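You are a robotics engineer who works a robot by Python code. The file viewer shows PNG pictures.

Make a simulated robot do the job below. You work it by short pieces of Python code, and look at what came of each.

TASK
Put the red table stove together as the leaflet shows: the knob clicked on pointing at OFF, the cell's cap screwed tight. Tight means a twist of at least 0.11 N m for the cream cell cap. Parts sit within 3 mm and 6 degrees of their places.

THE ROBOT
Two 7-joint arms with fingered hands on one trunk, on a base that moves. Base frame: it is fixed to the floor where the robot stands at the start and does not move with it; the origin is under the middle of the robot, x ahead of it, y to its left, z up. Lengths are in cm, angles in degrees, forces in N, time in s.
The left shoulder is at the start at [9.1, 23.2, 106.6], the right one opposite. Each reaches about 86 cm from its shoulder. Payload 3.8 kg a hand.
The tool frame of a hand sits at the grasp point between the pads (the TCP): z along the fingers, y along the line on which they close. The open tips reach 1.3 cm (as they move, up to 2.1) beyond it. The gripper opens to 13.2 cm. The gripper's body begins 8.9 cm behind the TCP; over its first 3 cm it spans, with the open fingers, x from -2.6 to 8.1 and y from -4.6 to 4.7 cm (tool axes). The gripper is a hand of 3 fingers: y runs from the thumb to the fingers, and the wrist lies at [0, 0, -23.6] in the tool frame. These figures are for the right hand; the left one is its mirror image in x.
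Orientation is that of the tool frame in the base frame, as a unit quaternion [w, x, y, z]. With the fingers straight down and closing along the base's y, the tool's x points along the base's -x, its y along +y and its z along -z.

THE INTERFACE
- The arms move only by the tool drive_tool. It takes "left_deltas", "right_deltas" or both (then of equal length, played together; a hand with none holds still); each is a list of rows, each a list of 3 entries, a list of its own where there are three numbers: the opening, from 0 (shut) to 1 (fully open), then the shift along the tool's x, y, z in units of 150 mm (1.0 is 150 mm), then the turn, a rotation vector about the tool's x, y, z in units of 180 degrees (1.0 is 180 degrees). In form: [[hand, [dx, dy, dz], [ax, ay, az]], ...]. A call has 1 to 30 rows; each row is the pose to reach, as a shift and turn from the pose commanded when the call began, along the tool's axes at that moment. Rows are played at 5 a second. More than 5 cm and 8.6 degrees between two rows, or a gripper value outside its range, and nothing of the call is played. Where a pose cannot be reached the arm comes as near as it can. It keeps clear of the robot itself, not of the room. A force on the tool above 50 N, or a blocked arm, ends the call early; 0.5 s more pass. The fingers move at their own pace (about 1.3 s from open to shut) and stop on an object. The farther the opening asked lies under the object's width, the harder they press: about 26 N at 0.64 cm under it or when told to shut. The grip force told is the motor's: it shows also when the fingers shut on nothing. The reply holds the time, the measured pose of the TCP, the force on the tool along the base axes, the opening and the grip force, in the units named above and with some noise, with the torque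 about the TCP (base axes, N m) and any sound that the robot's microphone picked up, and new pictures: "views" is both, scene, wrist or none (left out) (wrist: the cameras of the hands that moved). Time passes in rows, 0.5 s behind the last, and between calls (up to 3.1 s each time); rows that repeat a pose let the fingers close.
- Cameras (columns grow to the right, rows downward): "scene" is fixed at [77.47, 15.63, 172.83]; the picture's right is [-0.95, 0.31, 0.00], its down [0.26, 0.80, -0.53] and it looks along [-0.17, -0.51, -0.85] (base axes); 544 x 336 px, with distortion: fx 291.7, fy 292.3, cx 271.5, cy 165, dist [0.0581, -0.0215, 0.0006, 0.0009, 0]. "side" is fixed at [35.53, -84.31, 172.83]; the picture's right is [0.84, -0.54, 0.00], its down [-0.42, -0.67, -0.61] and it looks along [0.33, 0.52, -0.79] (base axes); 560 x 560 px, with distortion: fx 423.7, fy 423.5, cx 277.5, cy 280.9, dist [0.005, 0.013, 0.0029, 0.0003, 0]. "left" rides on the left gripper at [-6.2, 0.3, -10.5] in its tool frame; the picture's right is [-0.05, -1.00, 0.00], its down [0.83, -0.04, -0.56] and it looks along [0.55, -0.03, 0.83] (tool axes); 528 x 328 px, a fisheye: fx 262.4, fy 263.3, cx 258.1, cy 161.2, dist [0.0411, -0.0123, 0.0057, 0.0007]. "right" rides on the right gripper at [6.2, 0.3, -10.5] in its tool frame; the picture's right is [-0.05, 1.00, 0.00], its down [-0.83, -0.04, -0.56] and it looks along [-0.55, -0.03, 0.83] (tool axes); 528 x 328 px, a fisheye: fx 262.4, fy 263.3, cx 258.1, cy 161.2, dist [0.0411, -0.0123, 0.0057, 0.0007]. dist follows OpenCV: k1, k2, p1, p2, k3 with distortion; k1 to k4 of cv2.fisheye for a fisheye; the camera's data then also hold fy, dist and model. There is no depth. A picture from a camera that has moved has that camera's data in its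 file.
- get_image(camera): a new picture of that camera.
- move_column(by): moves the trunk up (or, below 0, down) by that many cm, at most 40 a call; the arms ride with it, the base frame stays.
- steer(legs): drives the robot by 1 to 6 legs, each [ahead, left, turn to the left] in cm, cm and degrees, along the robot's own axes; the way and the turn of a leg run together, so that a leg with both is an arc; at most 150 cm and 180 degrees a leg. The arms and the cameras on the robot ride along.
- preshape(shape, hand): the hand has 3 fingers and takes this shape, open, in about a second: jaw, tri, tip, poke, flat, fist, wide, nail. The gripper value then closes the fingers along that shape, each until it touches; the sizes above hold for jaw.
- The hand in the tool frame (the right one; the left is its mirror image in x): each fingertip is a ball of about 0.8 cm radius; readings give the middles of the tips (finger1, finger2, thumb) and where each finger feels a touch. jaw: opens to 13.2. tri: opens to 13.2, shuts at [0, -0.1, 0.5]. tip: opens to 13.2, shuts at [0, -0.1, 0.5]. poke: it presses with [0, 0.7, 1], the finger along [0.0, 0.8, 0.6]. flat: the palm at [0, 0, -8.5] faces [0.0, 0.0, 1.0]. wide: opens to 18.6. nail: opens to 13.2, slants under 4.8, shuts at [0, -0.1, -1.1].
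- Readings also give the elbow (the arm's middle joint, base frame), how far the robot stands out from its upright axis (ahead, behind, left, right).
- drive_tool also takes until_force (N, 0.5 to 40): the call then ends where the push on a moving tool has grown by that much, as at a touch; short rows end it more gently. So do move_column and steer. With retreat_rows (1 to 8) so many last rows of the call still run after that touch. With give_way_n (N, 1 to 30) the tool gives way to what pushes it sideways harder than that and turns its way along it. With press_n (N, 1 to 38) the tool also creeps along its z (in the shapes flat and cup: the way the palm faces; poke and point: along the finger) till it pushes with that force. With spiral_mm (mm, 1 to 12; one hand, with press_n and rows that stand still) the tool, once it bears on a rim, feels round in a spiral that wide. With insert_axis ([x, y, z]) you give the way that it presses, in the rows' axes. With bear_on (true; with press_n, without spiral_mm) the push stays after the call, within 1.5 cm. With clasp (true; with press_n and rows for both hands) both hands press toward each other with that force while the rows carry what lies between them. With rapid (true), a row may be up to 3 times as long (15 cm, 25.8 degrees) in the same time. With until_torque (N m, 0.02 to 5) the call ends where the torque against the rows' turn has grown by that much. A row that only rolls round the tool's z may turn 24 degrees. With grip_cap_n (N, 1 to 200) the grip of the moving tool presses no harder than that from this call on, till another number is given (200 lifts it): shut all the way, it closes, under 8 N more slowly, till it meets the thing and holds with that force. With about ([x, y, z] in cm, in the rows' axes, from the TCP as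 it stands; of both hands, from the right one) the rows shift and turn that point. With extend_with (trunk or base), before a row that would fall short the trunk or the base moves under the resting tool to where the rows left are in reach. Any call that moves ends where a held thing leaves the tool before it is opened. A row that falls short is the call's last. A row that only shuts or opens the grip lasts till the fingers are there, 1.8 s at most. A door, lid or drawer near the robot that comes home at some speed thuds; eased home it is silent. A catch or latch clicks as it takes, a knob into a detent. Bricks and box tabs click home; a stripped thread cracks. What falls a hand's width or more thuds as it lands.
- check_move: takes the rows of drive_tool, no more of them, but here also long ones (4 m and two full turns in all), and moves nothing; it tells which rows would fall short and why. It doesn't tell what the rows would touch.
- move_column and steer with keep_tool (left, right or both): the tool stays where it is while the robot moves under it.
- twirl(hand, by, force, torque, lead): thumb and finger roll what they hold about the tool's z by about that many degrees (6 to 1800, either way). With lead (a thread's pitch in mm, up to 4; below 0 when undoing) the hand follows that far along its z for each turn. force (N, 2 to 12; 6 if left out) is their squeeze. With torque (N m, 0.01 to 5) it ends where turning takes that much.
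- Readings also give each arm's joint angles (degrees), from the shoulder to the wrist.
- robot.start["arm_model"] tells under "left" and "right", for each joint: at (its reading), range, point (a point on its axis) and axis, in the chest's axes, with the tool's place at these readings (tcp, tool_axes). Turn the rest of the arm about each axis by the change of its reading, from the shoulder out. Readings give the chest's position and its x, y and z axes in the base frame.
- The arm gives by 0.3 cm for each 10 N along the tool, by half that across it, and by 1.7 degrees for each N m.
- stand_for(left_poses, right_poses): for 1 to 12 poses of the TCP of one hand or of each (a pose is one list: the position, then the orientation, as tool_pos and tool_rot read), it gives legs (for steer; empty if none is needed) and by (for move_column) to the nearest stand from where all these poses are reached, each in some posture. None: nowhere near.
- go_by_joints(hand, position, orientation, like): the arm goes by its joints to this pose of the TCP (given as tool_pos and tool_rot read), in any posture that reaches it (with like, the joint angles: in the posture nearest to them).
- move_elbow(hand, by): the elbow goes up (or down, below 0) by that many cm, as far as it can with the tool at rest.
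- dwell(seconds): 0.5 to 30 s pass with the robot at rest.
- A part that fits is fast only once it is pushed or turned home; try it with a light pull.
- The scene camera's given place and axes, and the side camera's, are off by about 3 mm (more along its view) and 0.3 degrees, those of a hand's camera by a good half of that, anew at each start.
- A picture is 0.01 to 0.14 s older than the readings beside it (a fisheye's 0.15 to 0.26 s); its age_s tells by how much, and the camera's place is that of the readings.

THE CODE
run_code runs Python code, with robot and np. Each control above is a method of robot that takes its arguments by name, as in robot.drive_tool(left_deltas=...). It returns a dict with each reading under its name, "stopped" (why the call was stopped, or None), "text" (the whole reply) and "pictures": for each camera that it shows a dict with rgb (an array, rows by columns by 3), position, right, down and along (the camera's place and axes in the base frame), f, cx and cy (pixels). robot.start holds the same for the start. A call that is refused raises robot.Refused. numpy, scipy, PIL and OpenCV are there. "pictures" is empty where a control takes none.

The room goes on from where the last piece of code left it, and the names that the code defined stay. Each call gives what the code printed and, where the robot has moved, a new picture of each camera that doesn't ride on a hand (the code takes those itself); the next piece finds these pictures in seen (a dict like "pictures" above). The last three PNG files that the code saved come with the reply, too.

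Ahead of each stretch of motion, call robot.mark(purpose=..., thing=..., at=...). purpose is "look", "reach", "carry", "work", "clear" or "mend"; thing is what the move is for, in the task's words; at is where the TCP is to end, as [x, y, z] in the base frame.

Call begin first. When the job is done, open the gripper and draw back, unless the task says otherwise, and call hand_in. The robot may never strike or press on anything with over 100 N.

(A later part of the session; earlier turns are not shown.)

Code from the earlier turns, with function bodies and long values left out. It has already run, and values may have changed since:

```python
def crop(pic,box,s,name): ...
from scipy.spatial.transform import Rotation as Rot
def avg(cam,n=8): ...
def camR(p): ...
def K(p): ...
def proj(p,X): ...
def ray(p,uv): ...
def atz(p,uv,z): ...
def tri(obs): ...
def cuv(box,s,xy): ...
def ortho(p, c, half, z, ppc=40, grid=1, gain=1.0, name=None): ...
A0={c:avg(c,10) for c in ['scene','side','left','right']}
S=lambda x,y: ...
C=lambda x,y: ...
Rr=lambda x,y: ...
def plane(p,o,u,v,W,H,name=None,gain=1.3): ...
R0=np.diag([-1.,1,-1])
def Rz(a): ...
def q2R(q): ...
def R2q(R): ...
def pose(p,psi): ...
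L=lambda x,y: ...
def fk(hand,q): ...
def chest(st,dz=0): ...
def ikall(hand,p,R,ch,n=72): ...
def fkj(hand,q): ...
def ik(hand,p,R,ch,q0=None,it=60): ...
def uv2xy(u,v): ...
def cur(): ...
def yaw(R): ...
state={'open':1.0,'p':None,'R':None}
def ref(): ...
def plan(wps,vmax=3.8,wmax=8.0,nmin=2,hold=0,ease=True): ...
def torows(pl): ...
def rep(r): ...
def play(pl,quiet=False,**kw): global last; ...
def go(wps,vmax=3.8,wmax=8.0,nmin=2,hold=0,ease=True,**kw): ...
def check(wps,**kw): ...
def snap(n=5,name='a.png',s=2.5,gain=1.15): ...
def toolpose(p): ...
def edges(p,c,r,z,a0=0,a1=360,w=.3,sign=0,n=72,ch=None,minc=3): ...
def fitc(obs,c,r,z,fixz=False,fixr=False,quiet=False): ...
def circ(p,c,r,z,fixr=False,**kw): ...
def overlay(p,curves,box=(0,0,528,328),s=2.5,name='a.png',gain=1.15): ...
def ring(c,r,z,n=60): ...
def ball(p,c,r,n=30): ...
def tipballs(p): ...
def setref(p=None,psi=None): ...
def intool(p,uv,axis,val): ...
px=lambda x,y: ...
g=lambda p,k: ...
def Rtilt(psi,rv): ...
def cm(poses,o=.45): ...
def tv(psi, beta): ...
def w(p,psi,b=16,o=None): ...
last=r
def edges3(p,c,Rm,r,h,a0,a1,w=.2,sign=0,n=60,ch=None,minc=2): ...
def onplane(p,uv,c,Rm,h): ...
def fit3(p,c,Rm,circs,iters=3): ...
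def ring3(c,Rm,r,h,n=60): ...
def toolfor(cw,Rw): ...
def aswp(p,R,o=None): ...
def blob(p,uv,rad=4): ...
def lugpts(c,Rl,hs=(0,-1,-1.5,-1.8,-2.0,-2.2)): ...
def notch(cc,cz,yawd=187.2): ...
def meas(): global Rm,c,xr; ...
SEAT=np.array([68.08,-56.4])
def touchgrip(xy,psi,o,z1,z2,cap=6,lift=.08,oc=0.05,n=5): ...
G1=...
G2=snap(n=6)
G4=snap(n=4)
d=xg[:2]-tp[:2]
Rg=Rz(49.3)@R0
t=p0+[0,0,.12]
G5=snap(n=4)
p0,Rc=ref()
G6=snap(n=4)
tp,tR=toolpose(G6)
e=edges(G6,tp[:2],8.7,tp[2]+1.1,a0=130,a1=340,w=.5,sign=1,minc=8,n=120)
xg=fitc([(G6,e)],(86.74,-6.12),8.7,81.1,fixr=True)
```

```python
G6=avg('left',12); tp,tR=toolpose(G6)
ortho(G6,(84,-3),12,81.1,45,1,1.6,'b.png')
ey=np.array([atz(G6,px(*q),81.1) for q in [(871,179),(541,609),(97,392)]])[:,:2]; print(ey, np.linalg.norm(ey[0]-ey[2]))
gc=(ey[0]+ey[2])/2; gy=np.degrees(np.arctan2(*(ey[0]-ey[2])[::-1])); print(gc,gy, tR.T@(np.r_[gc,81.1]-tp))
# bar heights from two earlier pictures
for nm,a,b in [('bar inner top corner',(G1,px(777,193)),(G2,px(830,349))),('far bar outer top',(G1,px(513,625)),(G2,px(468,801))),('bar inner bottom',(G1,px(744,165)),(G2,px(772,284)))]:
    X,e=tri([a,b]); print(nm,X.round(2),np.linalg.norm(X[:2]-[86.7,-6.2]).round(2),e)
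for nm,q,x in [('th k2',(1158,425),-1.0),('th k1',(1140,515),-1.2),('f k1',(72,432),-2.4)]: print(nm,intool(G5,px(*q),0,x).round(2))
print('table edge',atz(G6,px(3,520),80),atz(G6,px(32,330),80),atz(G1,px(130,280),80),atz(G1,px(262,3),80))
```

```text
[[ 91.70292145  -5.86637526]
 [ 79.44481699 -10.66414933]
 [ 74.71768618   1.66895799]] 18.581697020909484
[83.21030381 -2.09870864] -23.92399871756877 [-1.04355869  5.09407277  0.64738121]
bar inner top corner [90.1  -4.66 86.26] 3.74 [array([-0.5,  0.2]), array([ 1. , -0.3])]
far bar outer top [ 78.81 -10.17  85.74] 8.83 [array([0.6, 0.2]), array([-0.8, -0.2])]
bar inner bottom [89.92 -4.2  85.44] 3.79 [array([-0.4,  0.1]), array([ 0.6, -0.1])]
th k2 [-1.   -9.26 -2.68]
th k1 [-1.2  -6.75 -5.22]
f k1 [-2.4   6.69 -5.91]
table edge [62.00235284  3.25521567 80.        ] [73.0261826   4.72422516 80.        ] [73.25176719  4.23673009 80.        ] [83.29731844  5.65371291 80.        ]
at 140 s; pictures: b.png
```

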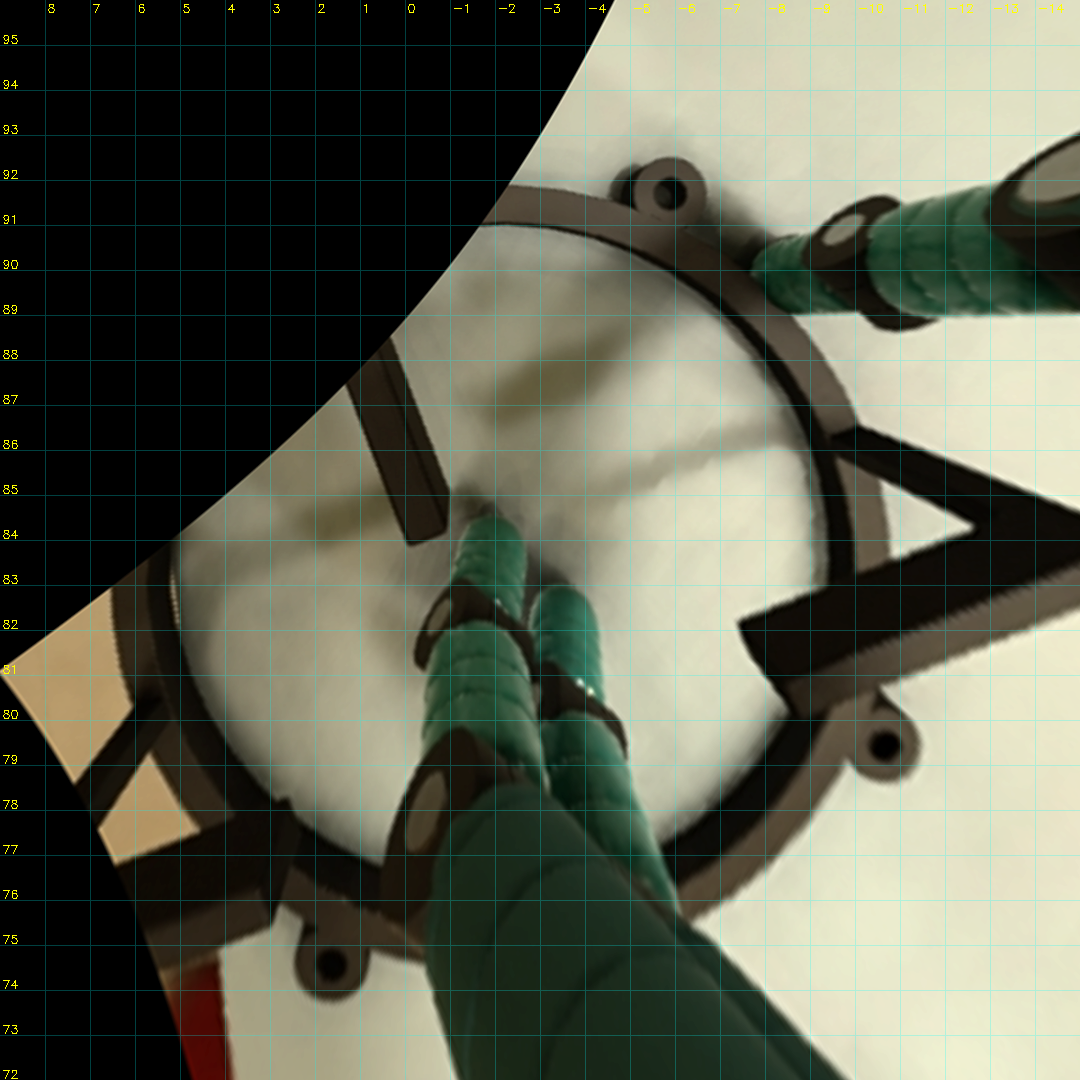

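```python
robot.mark(purpose='mend',thing='pan support',at=[83.5,-2.6,84])
p0,Rc=ref(); print(p0)
xt=Rc[:,0]
a=p0+[0,0,1.2]; b=a-.55*xt+[0,0,.6]
r=play([(a,Rc,.645),(b,Rc,.62),(b+[0,0,1.5],Rc,.60),(b+[0,0,3.2],Rc,.58),(b+[0,0,5],Rc,.58),(b+[0,0,6.2],Rc,.6)],grip_cap_n=3,until_force=25)
G7=snap(n=4); print(toolpose(G7)[0])
```

```text
[86.65 -6.29 80.6 ]
t 144.1 pos [86.9  -5.91 88.57] psi 49.0 tilt [-0.1 -0.4] F [0.3, 0.7, 0.5] T [0.0, -0.02, -0.02] w 11.2 grip 0.1 stopped None
   tips [[-1.21, 6.31, 0.6], [1.23, 6.34, 0.6], [-0.03, -6.64, 0.52]] q [115.8, 64.4, -84.1, 27.4, -79.5, 93.4, -52.5]
   | left joints allow a turn about the tool's z of: [120.0, -220.0]
[87.03475278 -5.90266231 88.7545703 ]
at 144 s; pictures: scene, side, a.png
```

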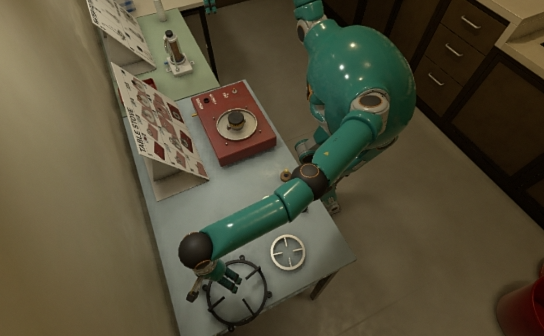

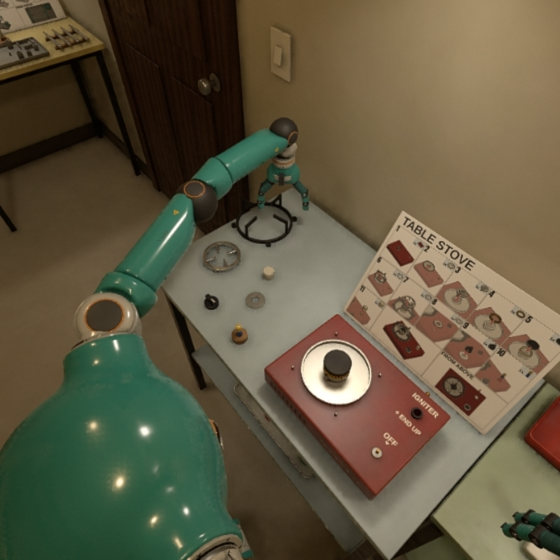

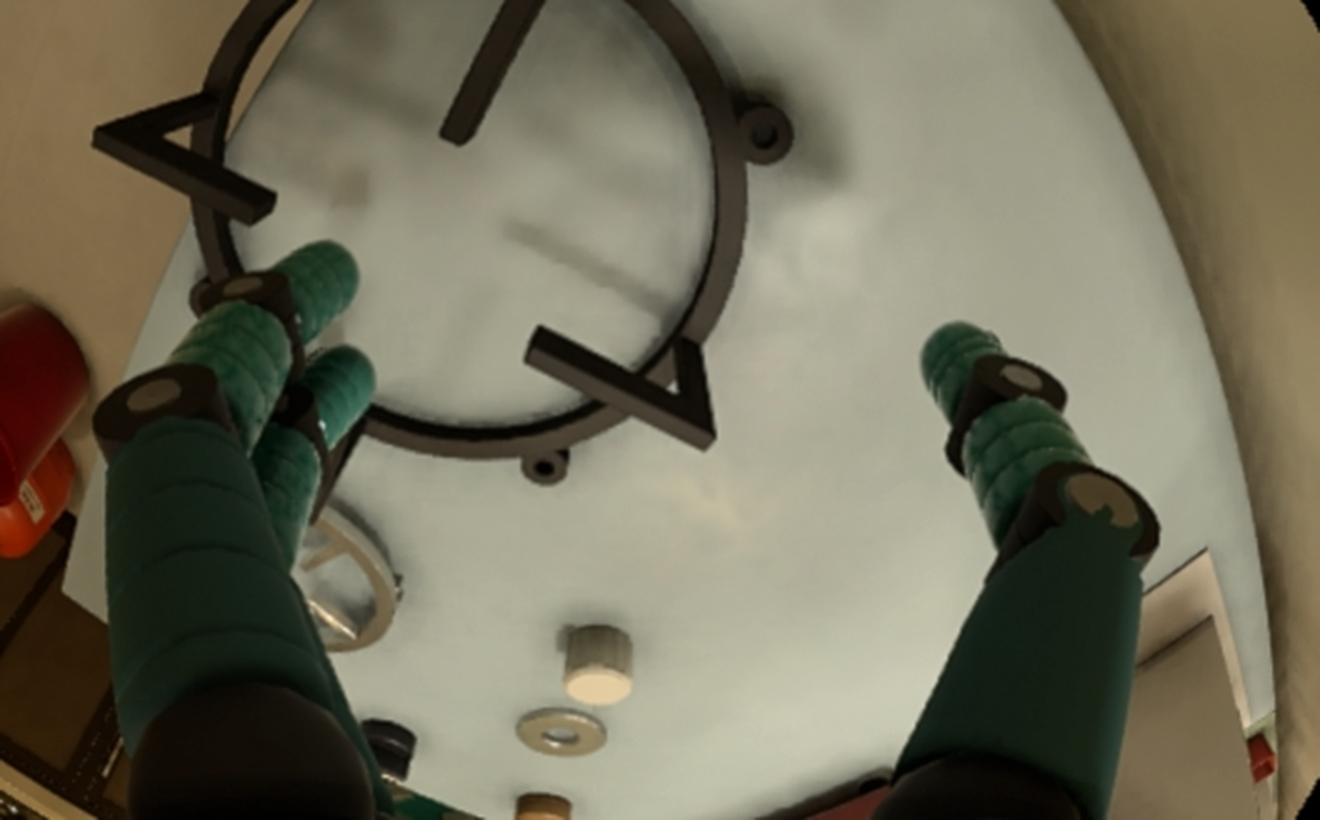

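```python
ey=np.array([atz(G7,px(*q),81.1) for q in [(764,133),(545,468)]])[:,:2]; print(ey)
ps=115.0; t=np.array([83.3,-2.1])-.6*np.array([np.cos(np.radians(ps)),np.sin(np.radians(ps))])
r=go([((85,-4,88.3),85,.9),((t[0],t[1],86.2),ps,1.0)],vmax=1.5,wmax=8,hold=2)
G8=snap(n=10,gain=1.4); tp,tR=toolpose(G8); print(tp)
ortho(G8,(83.3,-2.3),12,81.1,45,1,1.6,'b.png');ortho(G8,(83.3,-2.3),12,86,45,1,1.6,'c.png');
```

```text
[[ 91.47555127  -5.59328326]
 [ 78.90849752 -10.50394394]]
t 146.8 pos [83.62 -2.69 86.35] psi 114.6 tilt [ 0.1 -0.2] F [0.0, 0.2, -0.6] T [-0.03, -0.02, -0.03] w 18.55 grip 0.0 stopped None
   tips [[-1.25, 10.13, -1.27], [1.25, 10.31, -1.22], [0.01, -10.09, -1.6]] q [111.3, 74.8, -84.2, 42.1, -77.6, 89.4, 16.5]
   | left_mean force: [0.01, -0.41, 0.22]
   | left joints allow a turn about the tool's z of: [190.0, -150.0]
[83.56548605 -2.76661775 86.46519177]
at 147 s; pictures: scene, side, a.png, b.png, c.png
```

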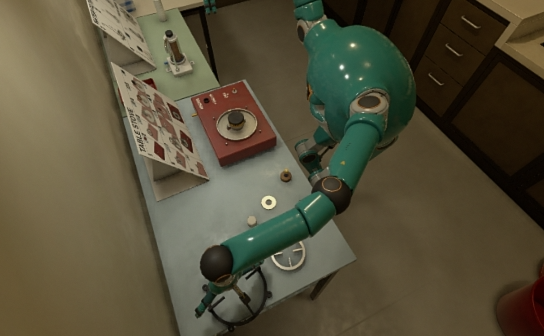

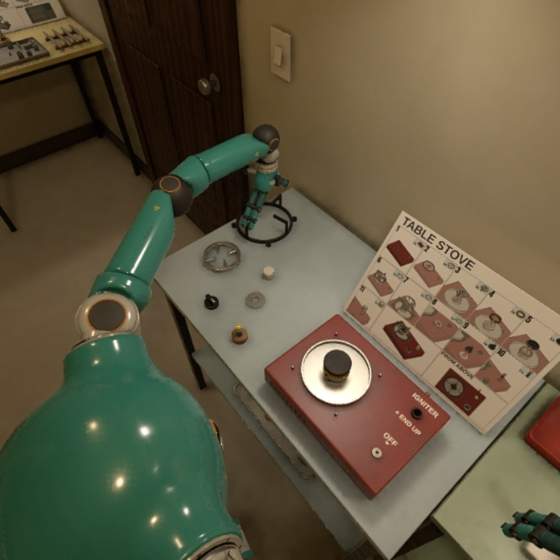

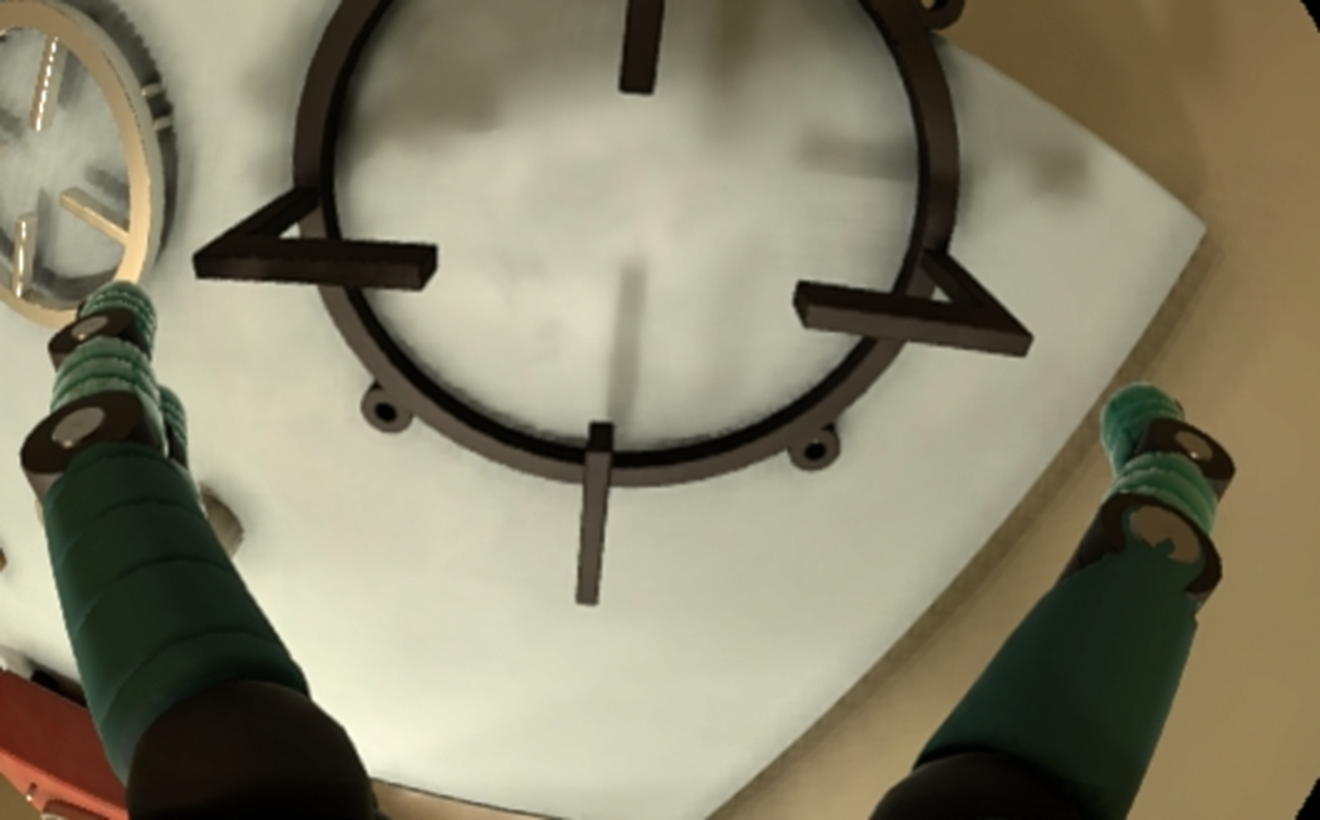

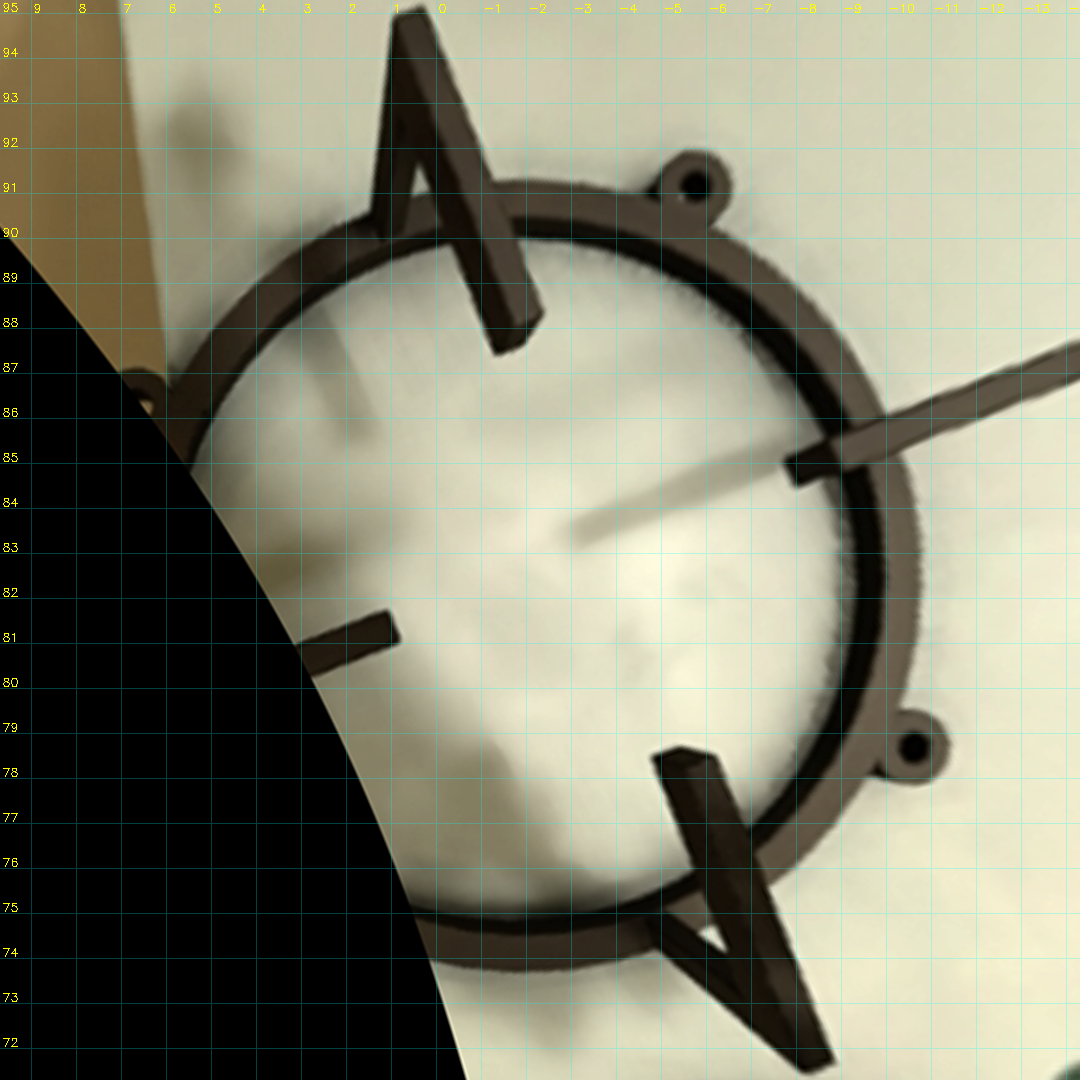

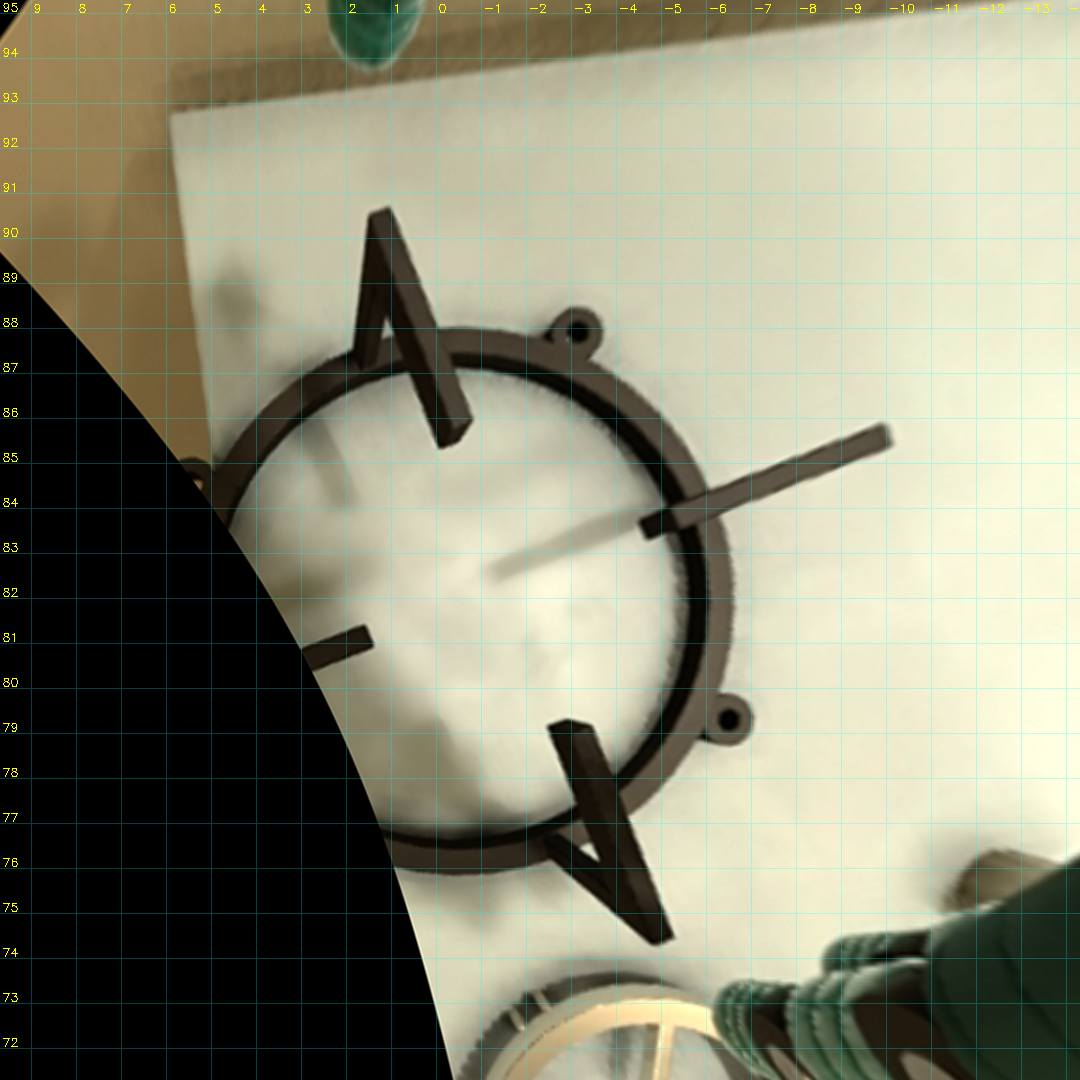

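```python
p0,Rc=ref(); t=p0+[-.81,.31,0]; ps=115+(115.26-yaw(tR)); print(ps)
r=go([(t+[0,0,-.6],ps,1.0),(t+[0,0,-2.4],ps,1.0)],vmax=.5,hold=2,until_force=3)
G9=snap(n=10,gain=1.6); tp,tR=toolpose(G9); print(tp)
ortho(G9,(82.5,-2),12,86,45,1,1.8,'c.png');
```

```text
115.58111784679164
t 149.0 pos [82.74 -2.43 83.76] psi 115.4 tilt [ 0.1 -0.2] F [-0.7, 0.2, -0.2] T [-0.01, 0.01, 0.02] w 18.55 grip 0.1 stopped None
   tips [[-1.25, 10.13, -1.27], [1.25, 10.31, -1.22], [0.01, -10.09, -1.6]] q [107.9, 77.1, -84.0, 46.9, -76.8, 86.0, 19.1]
   | left_mean force: [-0.12, 0.05, -0.29]
   | left joints allow a turn about the tool's z of: [190.0, -150.0]
[82.7369557  -2.43075504 83.75088275]
at 149 s; pictures: scene, side, a.png, c.png
```

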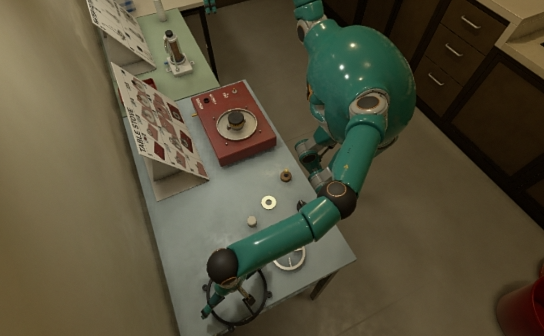

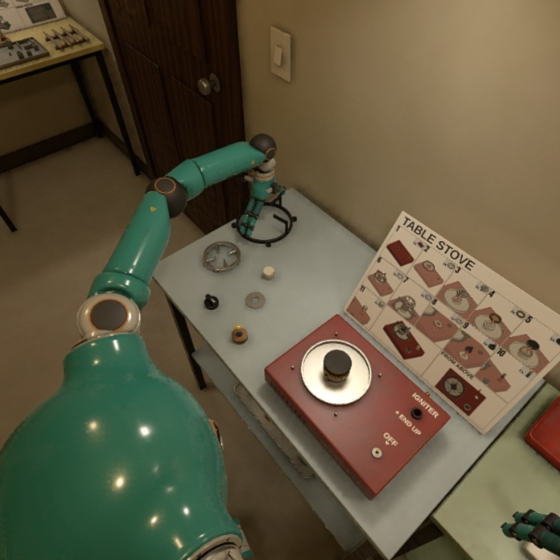

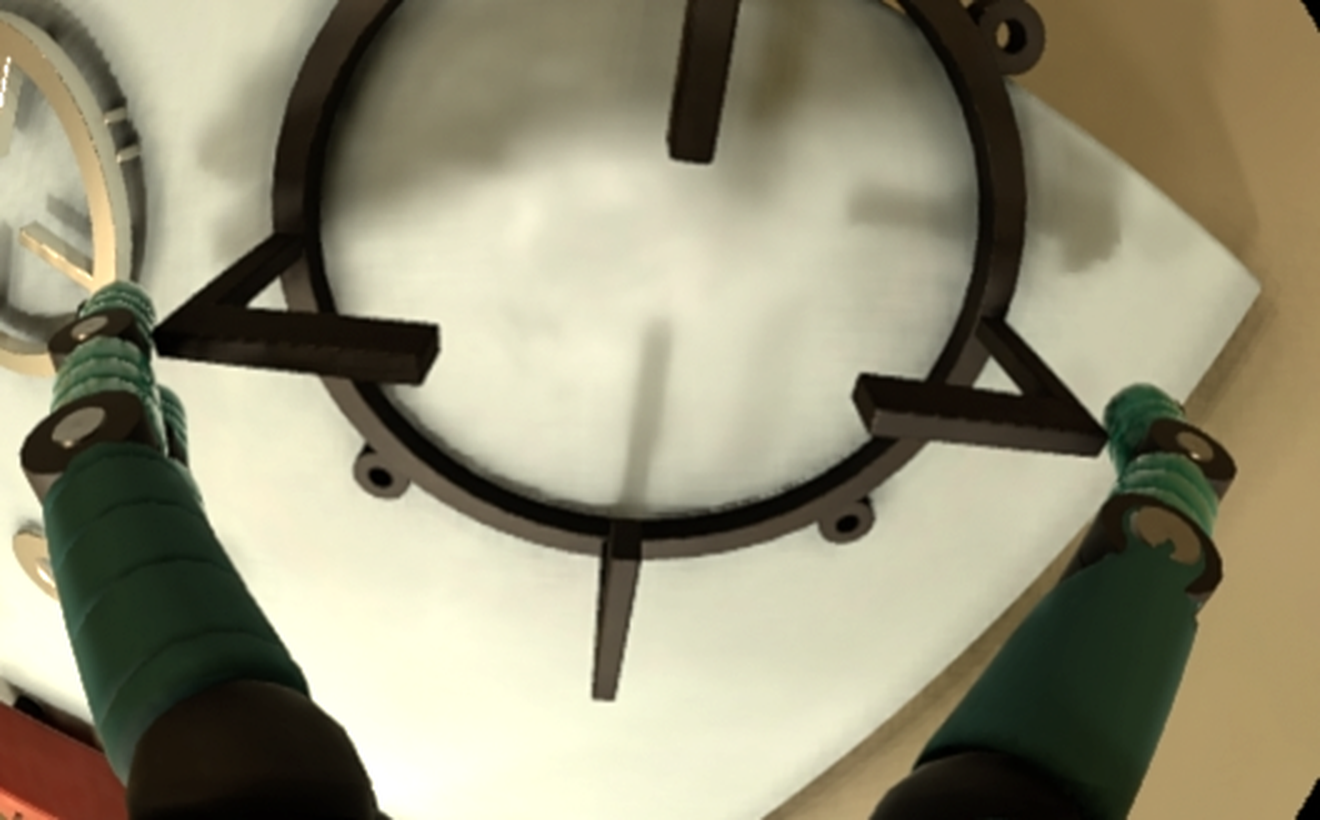

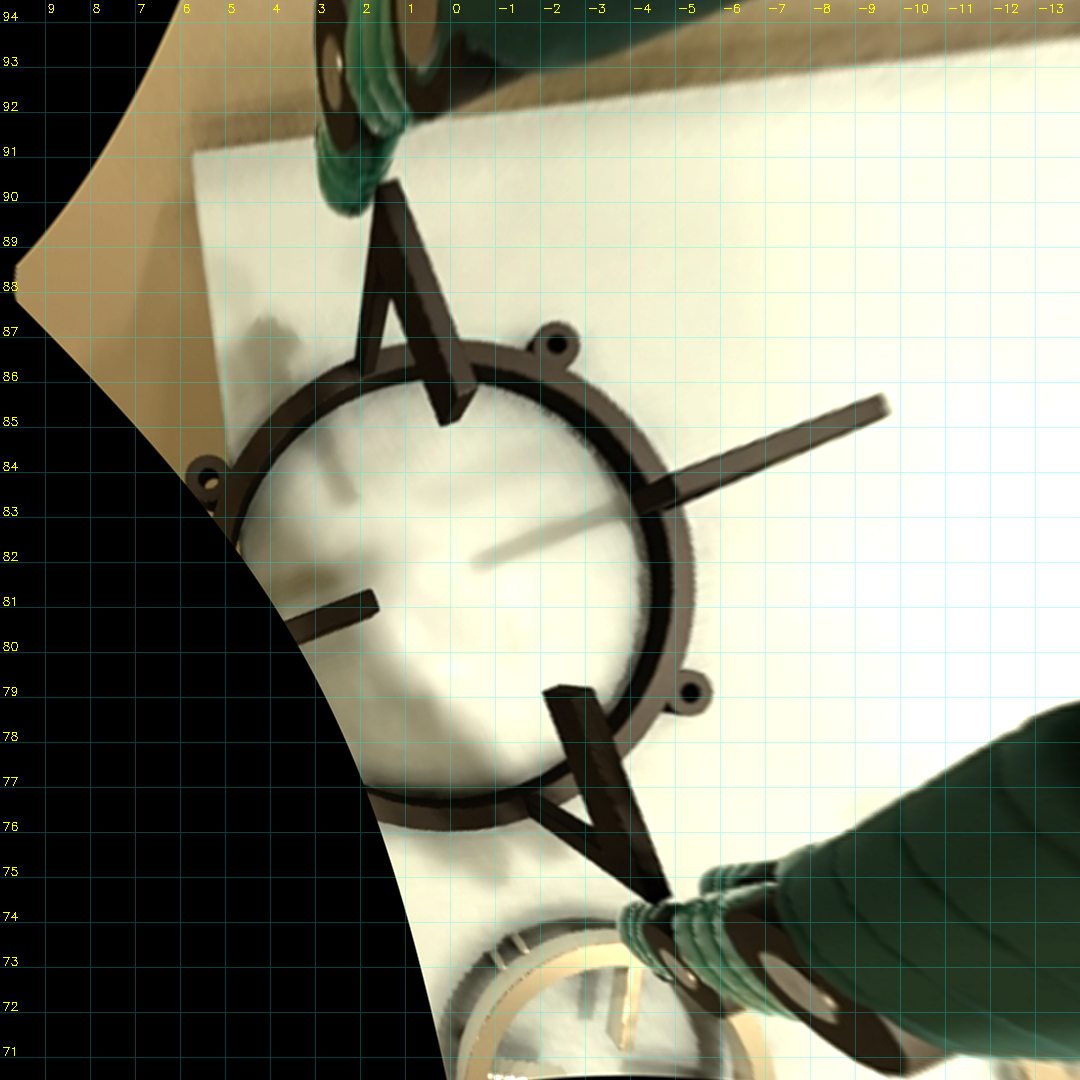

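```python
for W in (G8,G9):
    tp,tR=toolpose(W)
    e=edges(W,(82.5,-1.85),8.7,81.0,a0=200,a1=380,w=.4,sign=1,minc=8,n=160); xg=fitc([(W,e)],(82.5,-1.85),8.7,81.1,fixr=True); print('ring in tool',tR.T@(np.r_[xg[:2],xg[3]]-tp))
tp,tR=toolpose(G9)
def gratemodel(c,yw,zr):
    out=[ring(c,8.7,zr,90)]; pts=[]
    for k in range(4):
        R_=Rz(yw+90*k)
        for r_ in np.linspace(3.72,8.72,11):
            for s in(-1,1): pts.append(np.r_[c,zr]+R_@[r_,s*.25,4.9])
        for h in np.linspace(0,4.9,8): pts.append(np.r_[c,zr]+R_@[8.72,.25,h]); pts.append(np.r_[c,zr]+R_@[8.72,-.25,h])
    out.append(np.array(pts)); out.append(np.concatenate([ring(np.array(c)+(Rz(yw+45+90*k)@[9.35,0,0])[:2],.34,zr,12) for k in range(4)])); return out
overlay(G9,gratemodel(xg[:2],21.1,xg[3])+tipballs(G9),(20,70,200,210),6,'a.png',gain=2.5);
overlay(G9,gratemodel(xg[:2],21.1,xg[3])+tipballs(G9),(320,100,500,240),6,'b.png',gain=2.5);
```

```text
circle [82.478 -1.92   8.7   81.294] n 111 mad 0.008
ring in tool [-1.21869462  0.65012452  5.17034344]
circle [82.5   -1.743  8.7   81.126] n 112 mad 0.009
ring in tool [-0.71477307 -0.0711859   2.62725302]
at 149 s; pictures: a.png, b.png
```

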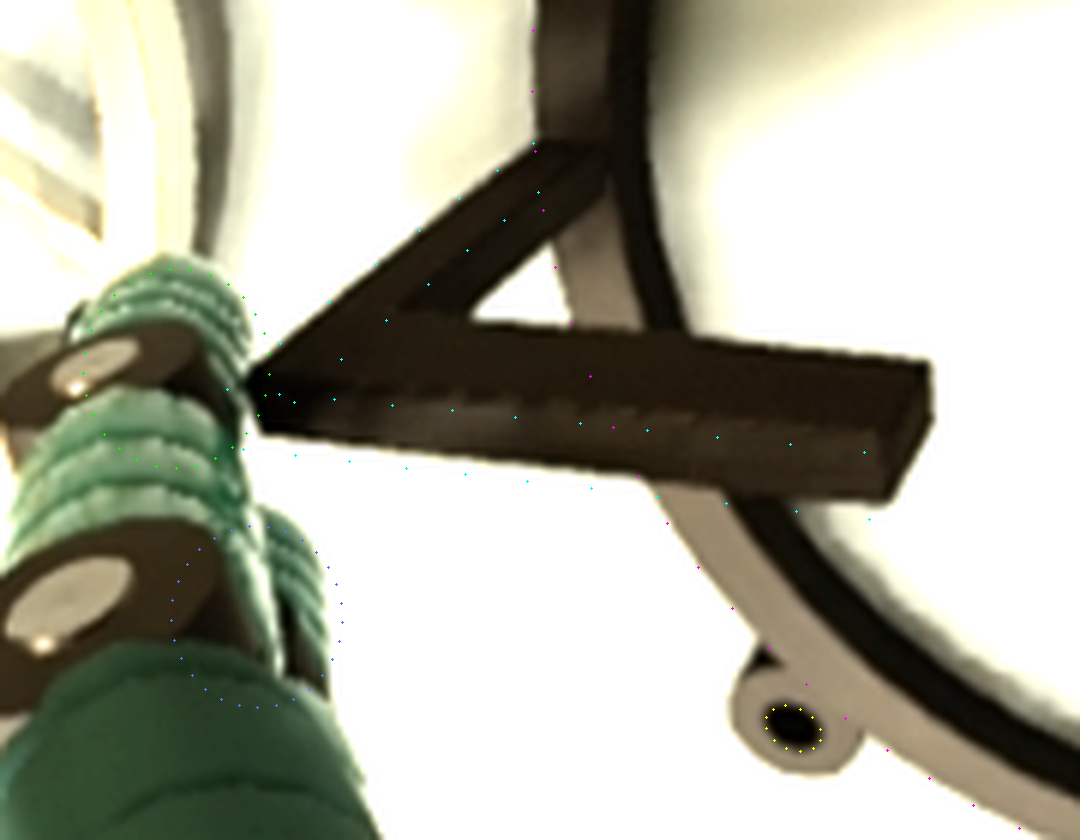

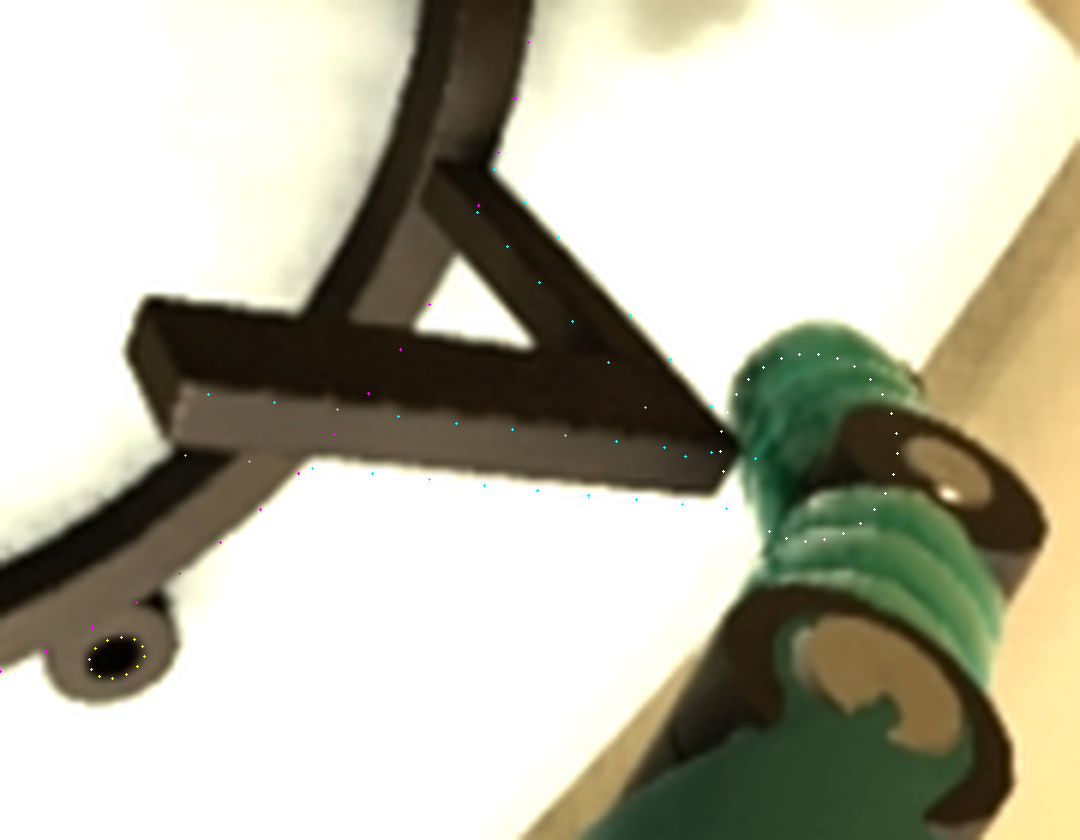

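```python
p0,Rc=ref(); t=p0-.09*Rc[:,0]-.05*Rc[:,1]+[0,0,.1]
r=play([(t,Rc,1.0),(t,Rc,.88),(t,Rc,.88),(t,Rc,.88),(t,Rc,.88)],grip_cap_n=12)
G10=snap(n=6,gain=1.6); tp,tR=toolpose(G10); print(tp)
e=edges(G10,(82.5,-1.8),8.7,81.0,a0=200,a1=380,w=.5,sign=1,minc=8,n=160); xg=fitc([(G10,e)],(82.5,-1.85),8.7,81.1,fixr=True); print('ring in tool',tR.T@(np.r_[xg[:2],xg[3]]-tp))
```

```text
t 150.5 pos [82.61 -2.32 84.02] psi 115.7 tilt [ 0.2 -0.4] F [-0.7, 0.4, 1.7] T [0.06, -0.06, 0.04] w 17.49 grip 4.6 stopped None
   tips [[-1.21, 9.8, -1.0], [1.26, 9.33, -0.74], [0.04, -9.54, -1.06]] q [108.0, 77.4, -84.0, 47.1, -76.9, 86.0, 19.1]
   | left_mean force: [-0.23, 0.46, 1.24]
   | left_touch: [[-1.08, 8.52, -1.99], -, [0.17, -8.98, -1.63]]
   | left joints allow a turn about the tool's z of: [190.0, -150.0]
[82.6564423  -2.27793055 83.98920595]
circle [82.513 -1.801  8.7   81.134] n 112 mad 0.008
ring in tool [-0.49023221 -0.0523336   2.85612551]
at 151 s; pictures: scene, side, a.png
```

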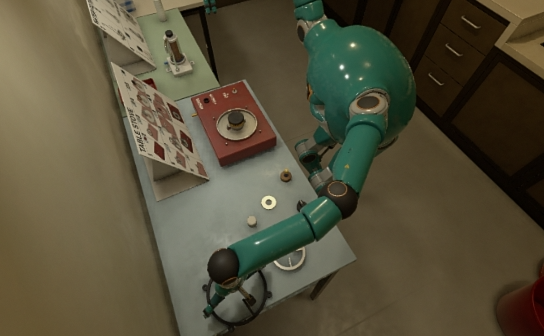

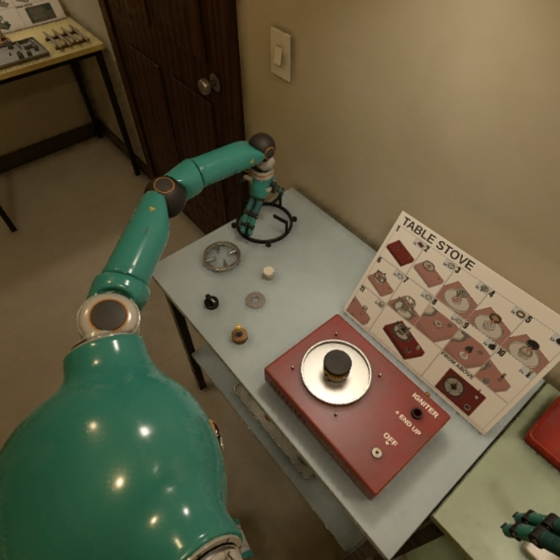

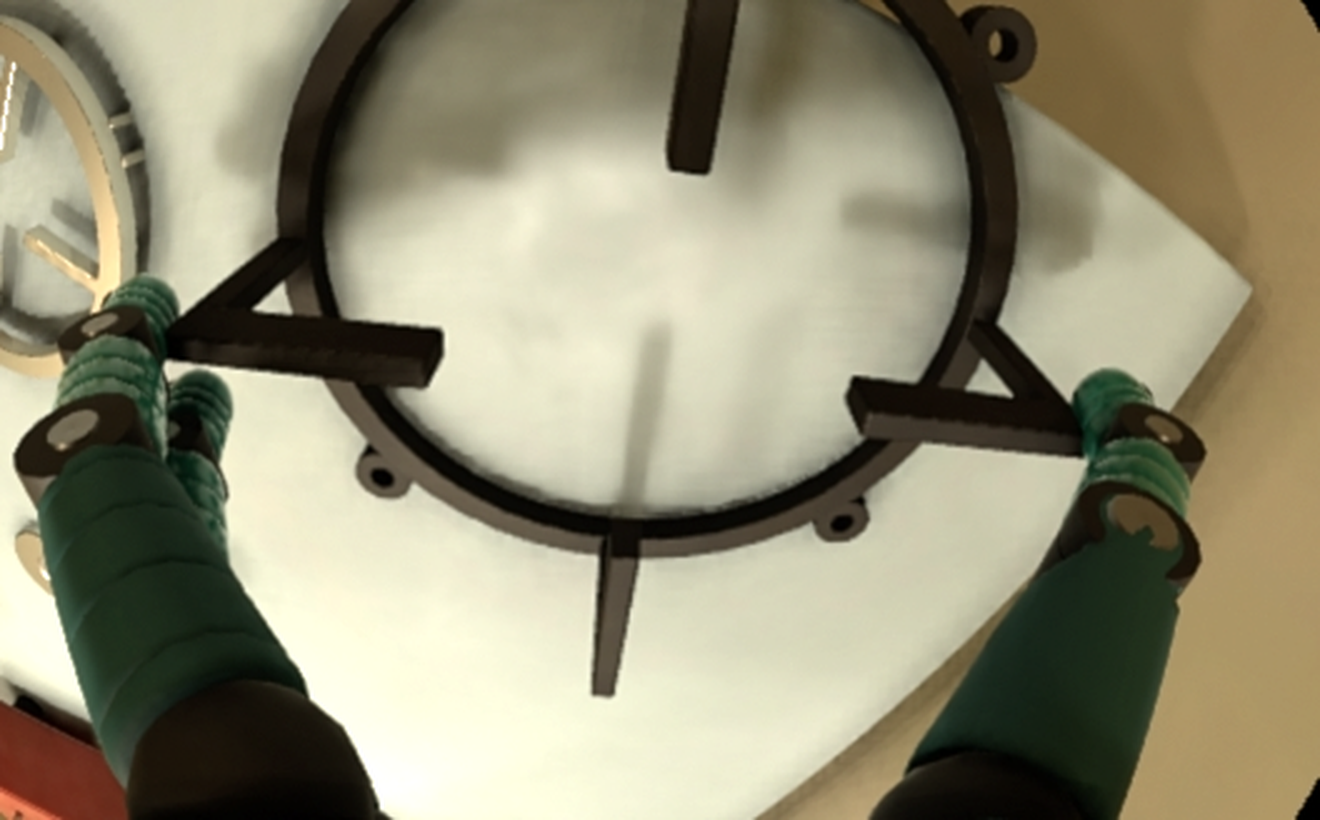

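```python
bx,by=last['robot x, y, heading'][:2]; print(bx,by,last['stands out'])
for yr in (0,12,20,26):
    o=[]
    for xr in (10,14,18,22,26,30,34):
        s=robot.stand_for(left_poses=[pose((bx+xr,by+yr,3),0)]); o.append('free' if s['legs']==[] else '-')
    print(yr,o)
print('leg foot',atz(A0['side'],cuv((0,180),3,(605,622)),0),atz(A0['scene'],cuv((100,50),4,(848,997)),0))
CG=np.array([82.51,-1.8]); GY=21.1
def gposes(c,z,gy,rg=6.4,b=8):
    ps=gy+90; d=np.array([np.cos(np.radians(ps)),np.sin(np.radians(ps)),0]); c=np.r_[c,z]
    RL=Rtilt(ps,tv(ps,b)); RR=Rtilt(ps,tv(ps,-b))
    return (c+rg*d-.48*RL[:,2],RL),(c-rg*d-.48*RR[:,2],RR)
for st,c_,z,gy in [((22.3,-5,0),CG,85.3,GY),((22.3,-5,0),(69,-3),98.8,7.3),((22.3,-56,0),SEAT,93,7.3)]:
    (pl_,RL),(pr_,RR)=gposes(c_,z,gy)
    q,e,el,mg=ik('left',pl_,RL,chest(st),it=60); print('L',q.round(),round(e,2),el.round(),round(mg))
    q,e,el,mg=ik('right',pr_,RR,chest(st),q0=[130,40,-85,70,-70,85,0],it=60); print('R',q.round(),round(e,2),el.round(),round(mg))
```

```text
22.35 -55.82 [70.7, 28.0, 61.3, 53.1]
0 ['-', '-', '-', '-', '-', '-', '-']
12 ['-', '-', '-', '-', '-', 'free', '-']
20 ['-', '-', '-', '-', '-', 'free', 'free']
26 ['-', '-', '-', '-', 'free', 'free', 'free']
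leg foot [48.57045817 -2.67795314  0.        ] [49.44626699 -0.72211495  0.        ]
L [129.  55. -96.  88. -71.  71.  77.] 0.0 [ 60.  30. 114.] 41
R [127.  36. -92.  57. -66.  81.  24.] 0.0 [ 63. -30. 111.] 34
L [139.  66. -82. 107. -63.  85.  79.] 0.0 [ 56.  34. 120.] 30
R [139.  57. -82.  99. -62.  86.  65.] 0.0 [ 58. -40. 120.] 29
L [136.  62. -86. 112. -68.  78.  85.] 0.0 [ 58. -18. 118.] 32
R [133.  62. -84. 107. -67.  80.  66.] 0.0 [ 58. -94. 117.] 35
at 151 s; pictures: scene, side
```

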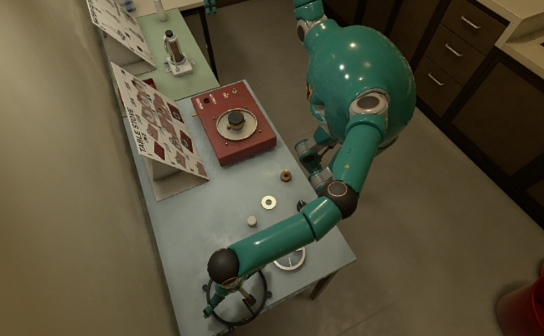

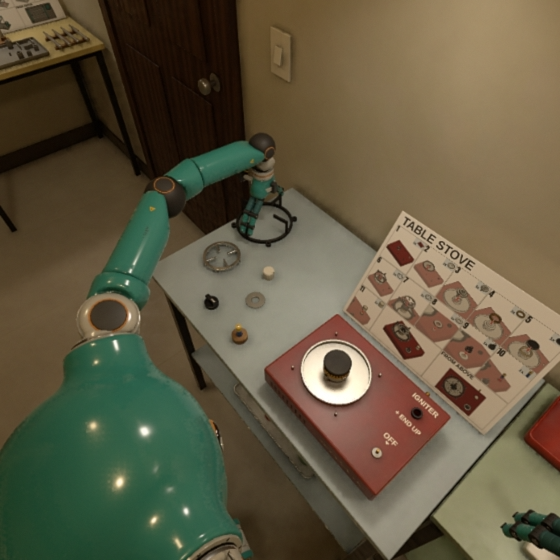

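```python
robot.mark(purpose='mend',thing='pan support',at=[80.2,4.2,85.8])
p0,Rc=ref()
r=play([(p0,Rc,1.0),(p0+[0,0,.8],Rc,1.0),(p0+[0,0,2.8],Rc,1.0),(p0+[-.3,0,4.8],Rc,.8),(p0+[-1,0,6],Rc,.4),(p0+[-1.3,0,6.2],Rc,.3)])
r=robot.steer(legs=[[-1.3,51.5,0]],keep_tool='left'); last=r; print(r['text'])
```

```text
t 152.8 pos [81.56 -2.47 90.21] psi 115.6 tilt [ 0.  -0.2] F [0.0, 0.2, -1.0] T [-0.03, 0.01, -0.03] w 13.26 grip 0.1 stopped None
   tips [[-1.21, 7.03, 0.49], [1.21, 6.92, 0.5], [-0.06, -7.21, 0.39]] q [114.4, 80.8, -82.9, 50.2, -78.7, 93.2, 20.5]
   | left joints allow a turn about the tool's z of: [190.0, -150.0]
time_s: 165.5
left_tool_pos: [81.12, -1.24, 90.13]
left_tool_rot: [-0.002, 0.847, -0.531, 0.001]
left_contact_force: [0.1, -0.2, 0.2]
left_wrist_torque: [0.0, -0.02, 0.0]
left_width: 5.64
left_finger_force: 0.1
left_shape: wide
left_fingertips: [[-1.16, 3.56, 0.56], [1.17, 3.61, 0.45], [0.09, -3.71, 0.39]]
left_joint angles: [126.2, 49.2, -83.4, 73.5, -77.0, 90.6, 76.8]
left_elbow: [60.08, 19.74, 112.74]
right_tool_pos: [64.74, -56.65, 111.05]
right_tool_rot: [-0.001, -0.006, 1.0, -0.001]
right_contact_force: [-0.4, 0.1, 0.4]
right_wrist_torque: [-0.06, 0.0, 0.01]
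right_width: 13.2
right_finger_force: 0.1
right_shape: jaw
right_fingertips: [[1.18, 7.35, 0.44], [-1.23, 7.3, 0.46], [0.02, -7.47, 0.4]]
right_joint angles: [28.0, 143.9, 0.5, 79.0, -38.7, 96.8, 91.6]
right_elbow: [35.36, -56.2, 128.84]
trunk travel left (down, up): [-35.0, 13.2]
robot x, y, heading: [20.76, -12.84, 0.8]
stands out: [67.5, 28.0, 39.3, 53.1]
chest position: [25.31, -12.65, 104.85]
chest axes: [[0.8737, 0.0116, -0.4863], [-0.0133, 0.9999, 0.0], [0.4862, 0.0065, 0.8738]]
stops so far: 1
stopped in leg 1: the robot was blocked (the scanner: something stands in the base's way); the commanded pose is now the measured one
at 166 s; pictures: scene, side
```

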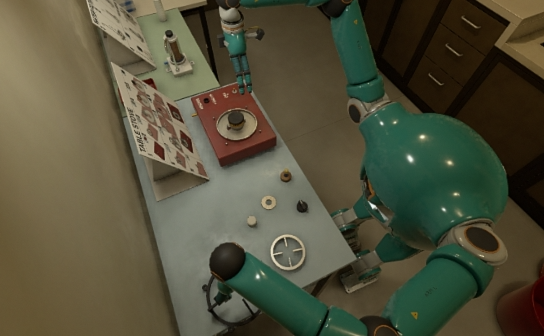

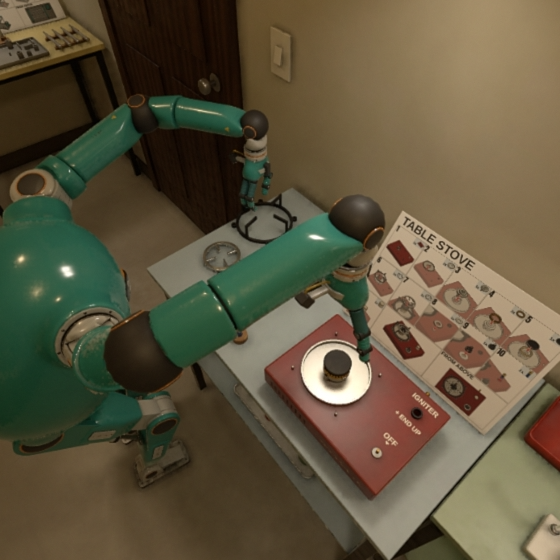

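```python
ch=(np.array(last['chest position']),np.array(last['chest axes']).T)
def gposes(c,z,gy,rg=6.3,b=8,roll=0):
    ps=gy+90; d=np.array([np.cos(np.radians(ps)),np.sin(np.radians(ps)),0]); c=np.r_[c,z]
    RL=Rtilt(ps,tv(ps,b)); RR=Rot.from_rotvec(-roll*d,degrees=True).as_matrix()@Rtilt(ps,tv(ps,-b))
    return (c+rg*d-.48*RL[:,2],RL),(c-rg*d-.48*RR[:,2],RR)
for roll in (0,8):
  for z in (85.3,88.5):
    (pl_,RL),(pr_,RR)=gposes(CG,z,GY,roll=roll)
    q,e,el,mg=ik('right',pr_,RR,ch,q0=[130,40,-85,70,-70,85,0],it=80); print(roll,z,'R',q.round(),round(e,2),el.round(),round(mg), (pr_-23.6*RR[:,2]).round(1))
    print('   ',robot.stand_for(left_poses=[list(map(float,pl_))+R2q(RL)],right_poses=[list(map(float,pr_))+R2q(RR)])['text'].replace('\n',' '))
# joint-space way of the right arm to a point over the free middle of the table
ptR=np.array([72,-24,100.]); RtR=Rtilt(111,tv(111,-8))
qR,e,el,mg=ik('right',ptR,RtR,ch,q0=[130,40,-85,70,-70,85,0],it=80); print(qR.round(),e)
q0=np.array(last['right_joint angles'])
for s in np.linspace(0,1,9):
    a,b,J,pts=fkj('right',q0+s*(qR-q0)); print((ch[0]+ch[1]@a).round(),(ch[1]@b[:,2]).round(2),(ch[0]+ch[1]@pts[3]).round())
```

```text
0 85.3 R [128.  19. -92.  33. -64.  85.  19.] 0.0 [ 61. -28. 109.] 30 [ 86.  -10.8 109.1]
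    legs: [[30.0, 45.0, 0.0], [0.0, 0.0, -15.0]] by: 0.0
0 88.5 R [131.  19. -93.  30. -62.  88.  18.] 0.0 [ 61. -27. 111.] 27 [ 86.  -10.8 112.3]
    legs: [[30.0, 45.0, 0.0], [0.0, 0.0, -15.0]] by: 0.0
8 85.3 R [126.  30. -88.  54. -73.  75.  30.] 0.0 [ 62. -34. 110.] 40 [ 82.9 -12.  108.9]
    legs: [[15.0, -22.5, 0.0], [0.0, 0.0, 30.0]] by: 0.0
8 88.5 R [129.  30. -88.  53. -71.  78.  29.] 0.0 [ 62. -33. 112.] 37 [ 82.9 -12.  112.1]
    legs: [[15.0, -22.5, 0.0], [0.0, 0.0, 30.0]] by: 0.0
[139.  65. -87.  93. -60.  90.  38.] 1.6302827490509962e-14
[ 65. -57. 111.] [-0. -0. -1.] [ 35. -56. 129.]
[ 63. -60. 109.] [ 0.06  0.14 -0.99] [ 33. -61. 125.]
[ 64. -61. 104.] [ 0.09  0.28 -0.95] [ 33. -64. 120.]
[ 66. -58. 100.] [ 0.07  0.41 -0.91] [ 35. -66. 116.]
[ 69. -53.  98.] [ 0.02  0.48 -0.88] [ 39. -66. 112.]
[ 71. -46.  96.] [-0.06  0.49 -0.87] [ 44. -65. 111.]
[ 73. -37.  97.] [-0.12  0.43 -0.89] [ 50. -61. 112.]
[ 73. -30.  98.] [-0.12  0.31 -0.94] [ 54. -57. 115.]
[ 72. -24. 100.] [-0.05  0.13 -0.99] [ 56. -51. 119.]
at 166 s; pictures: scene, side
```

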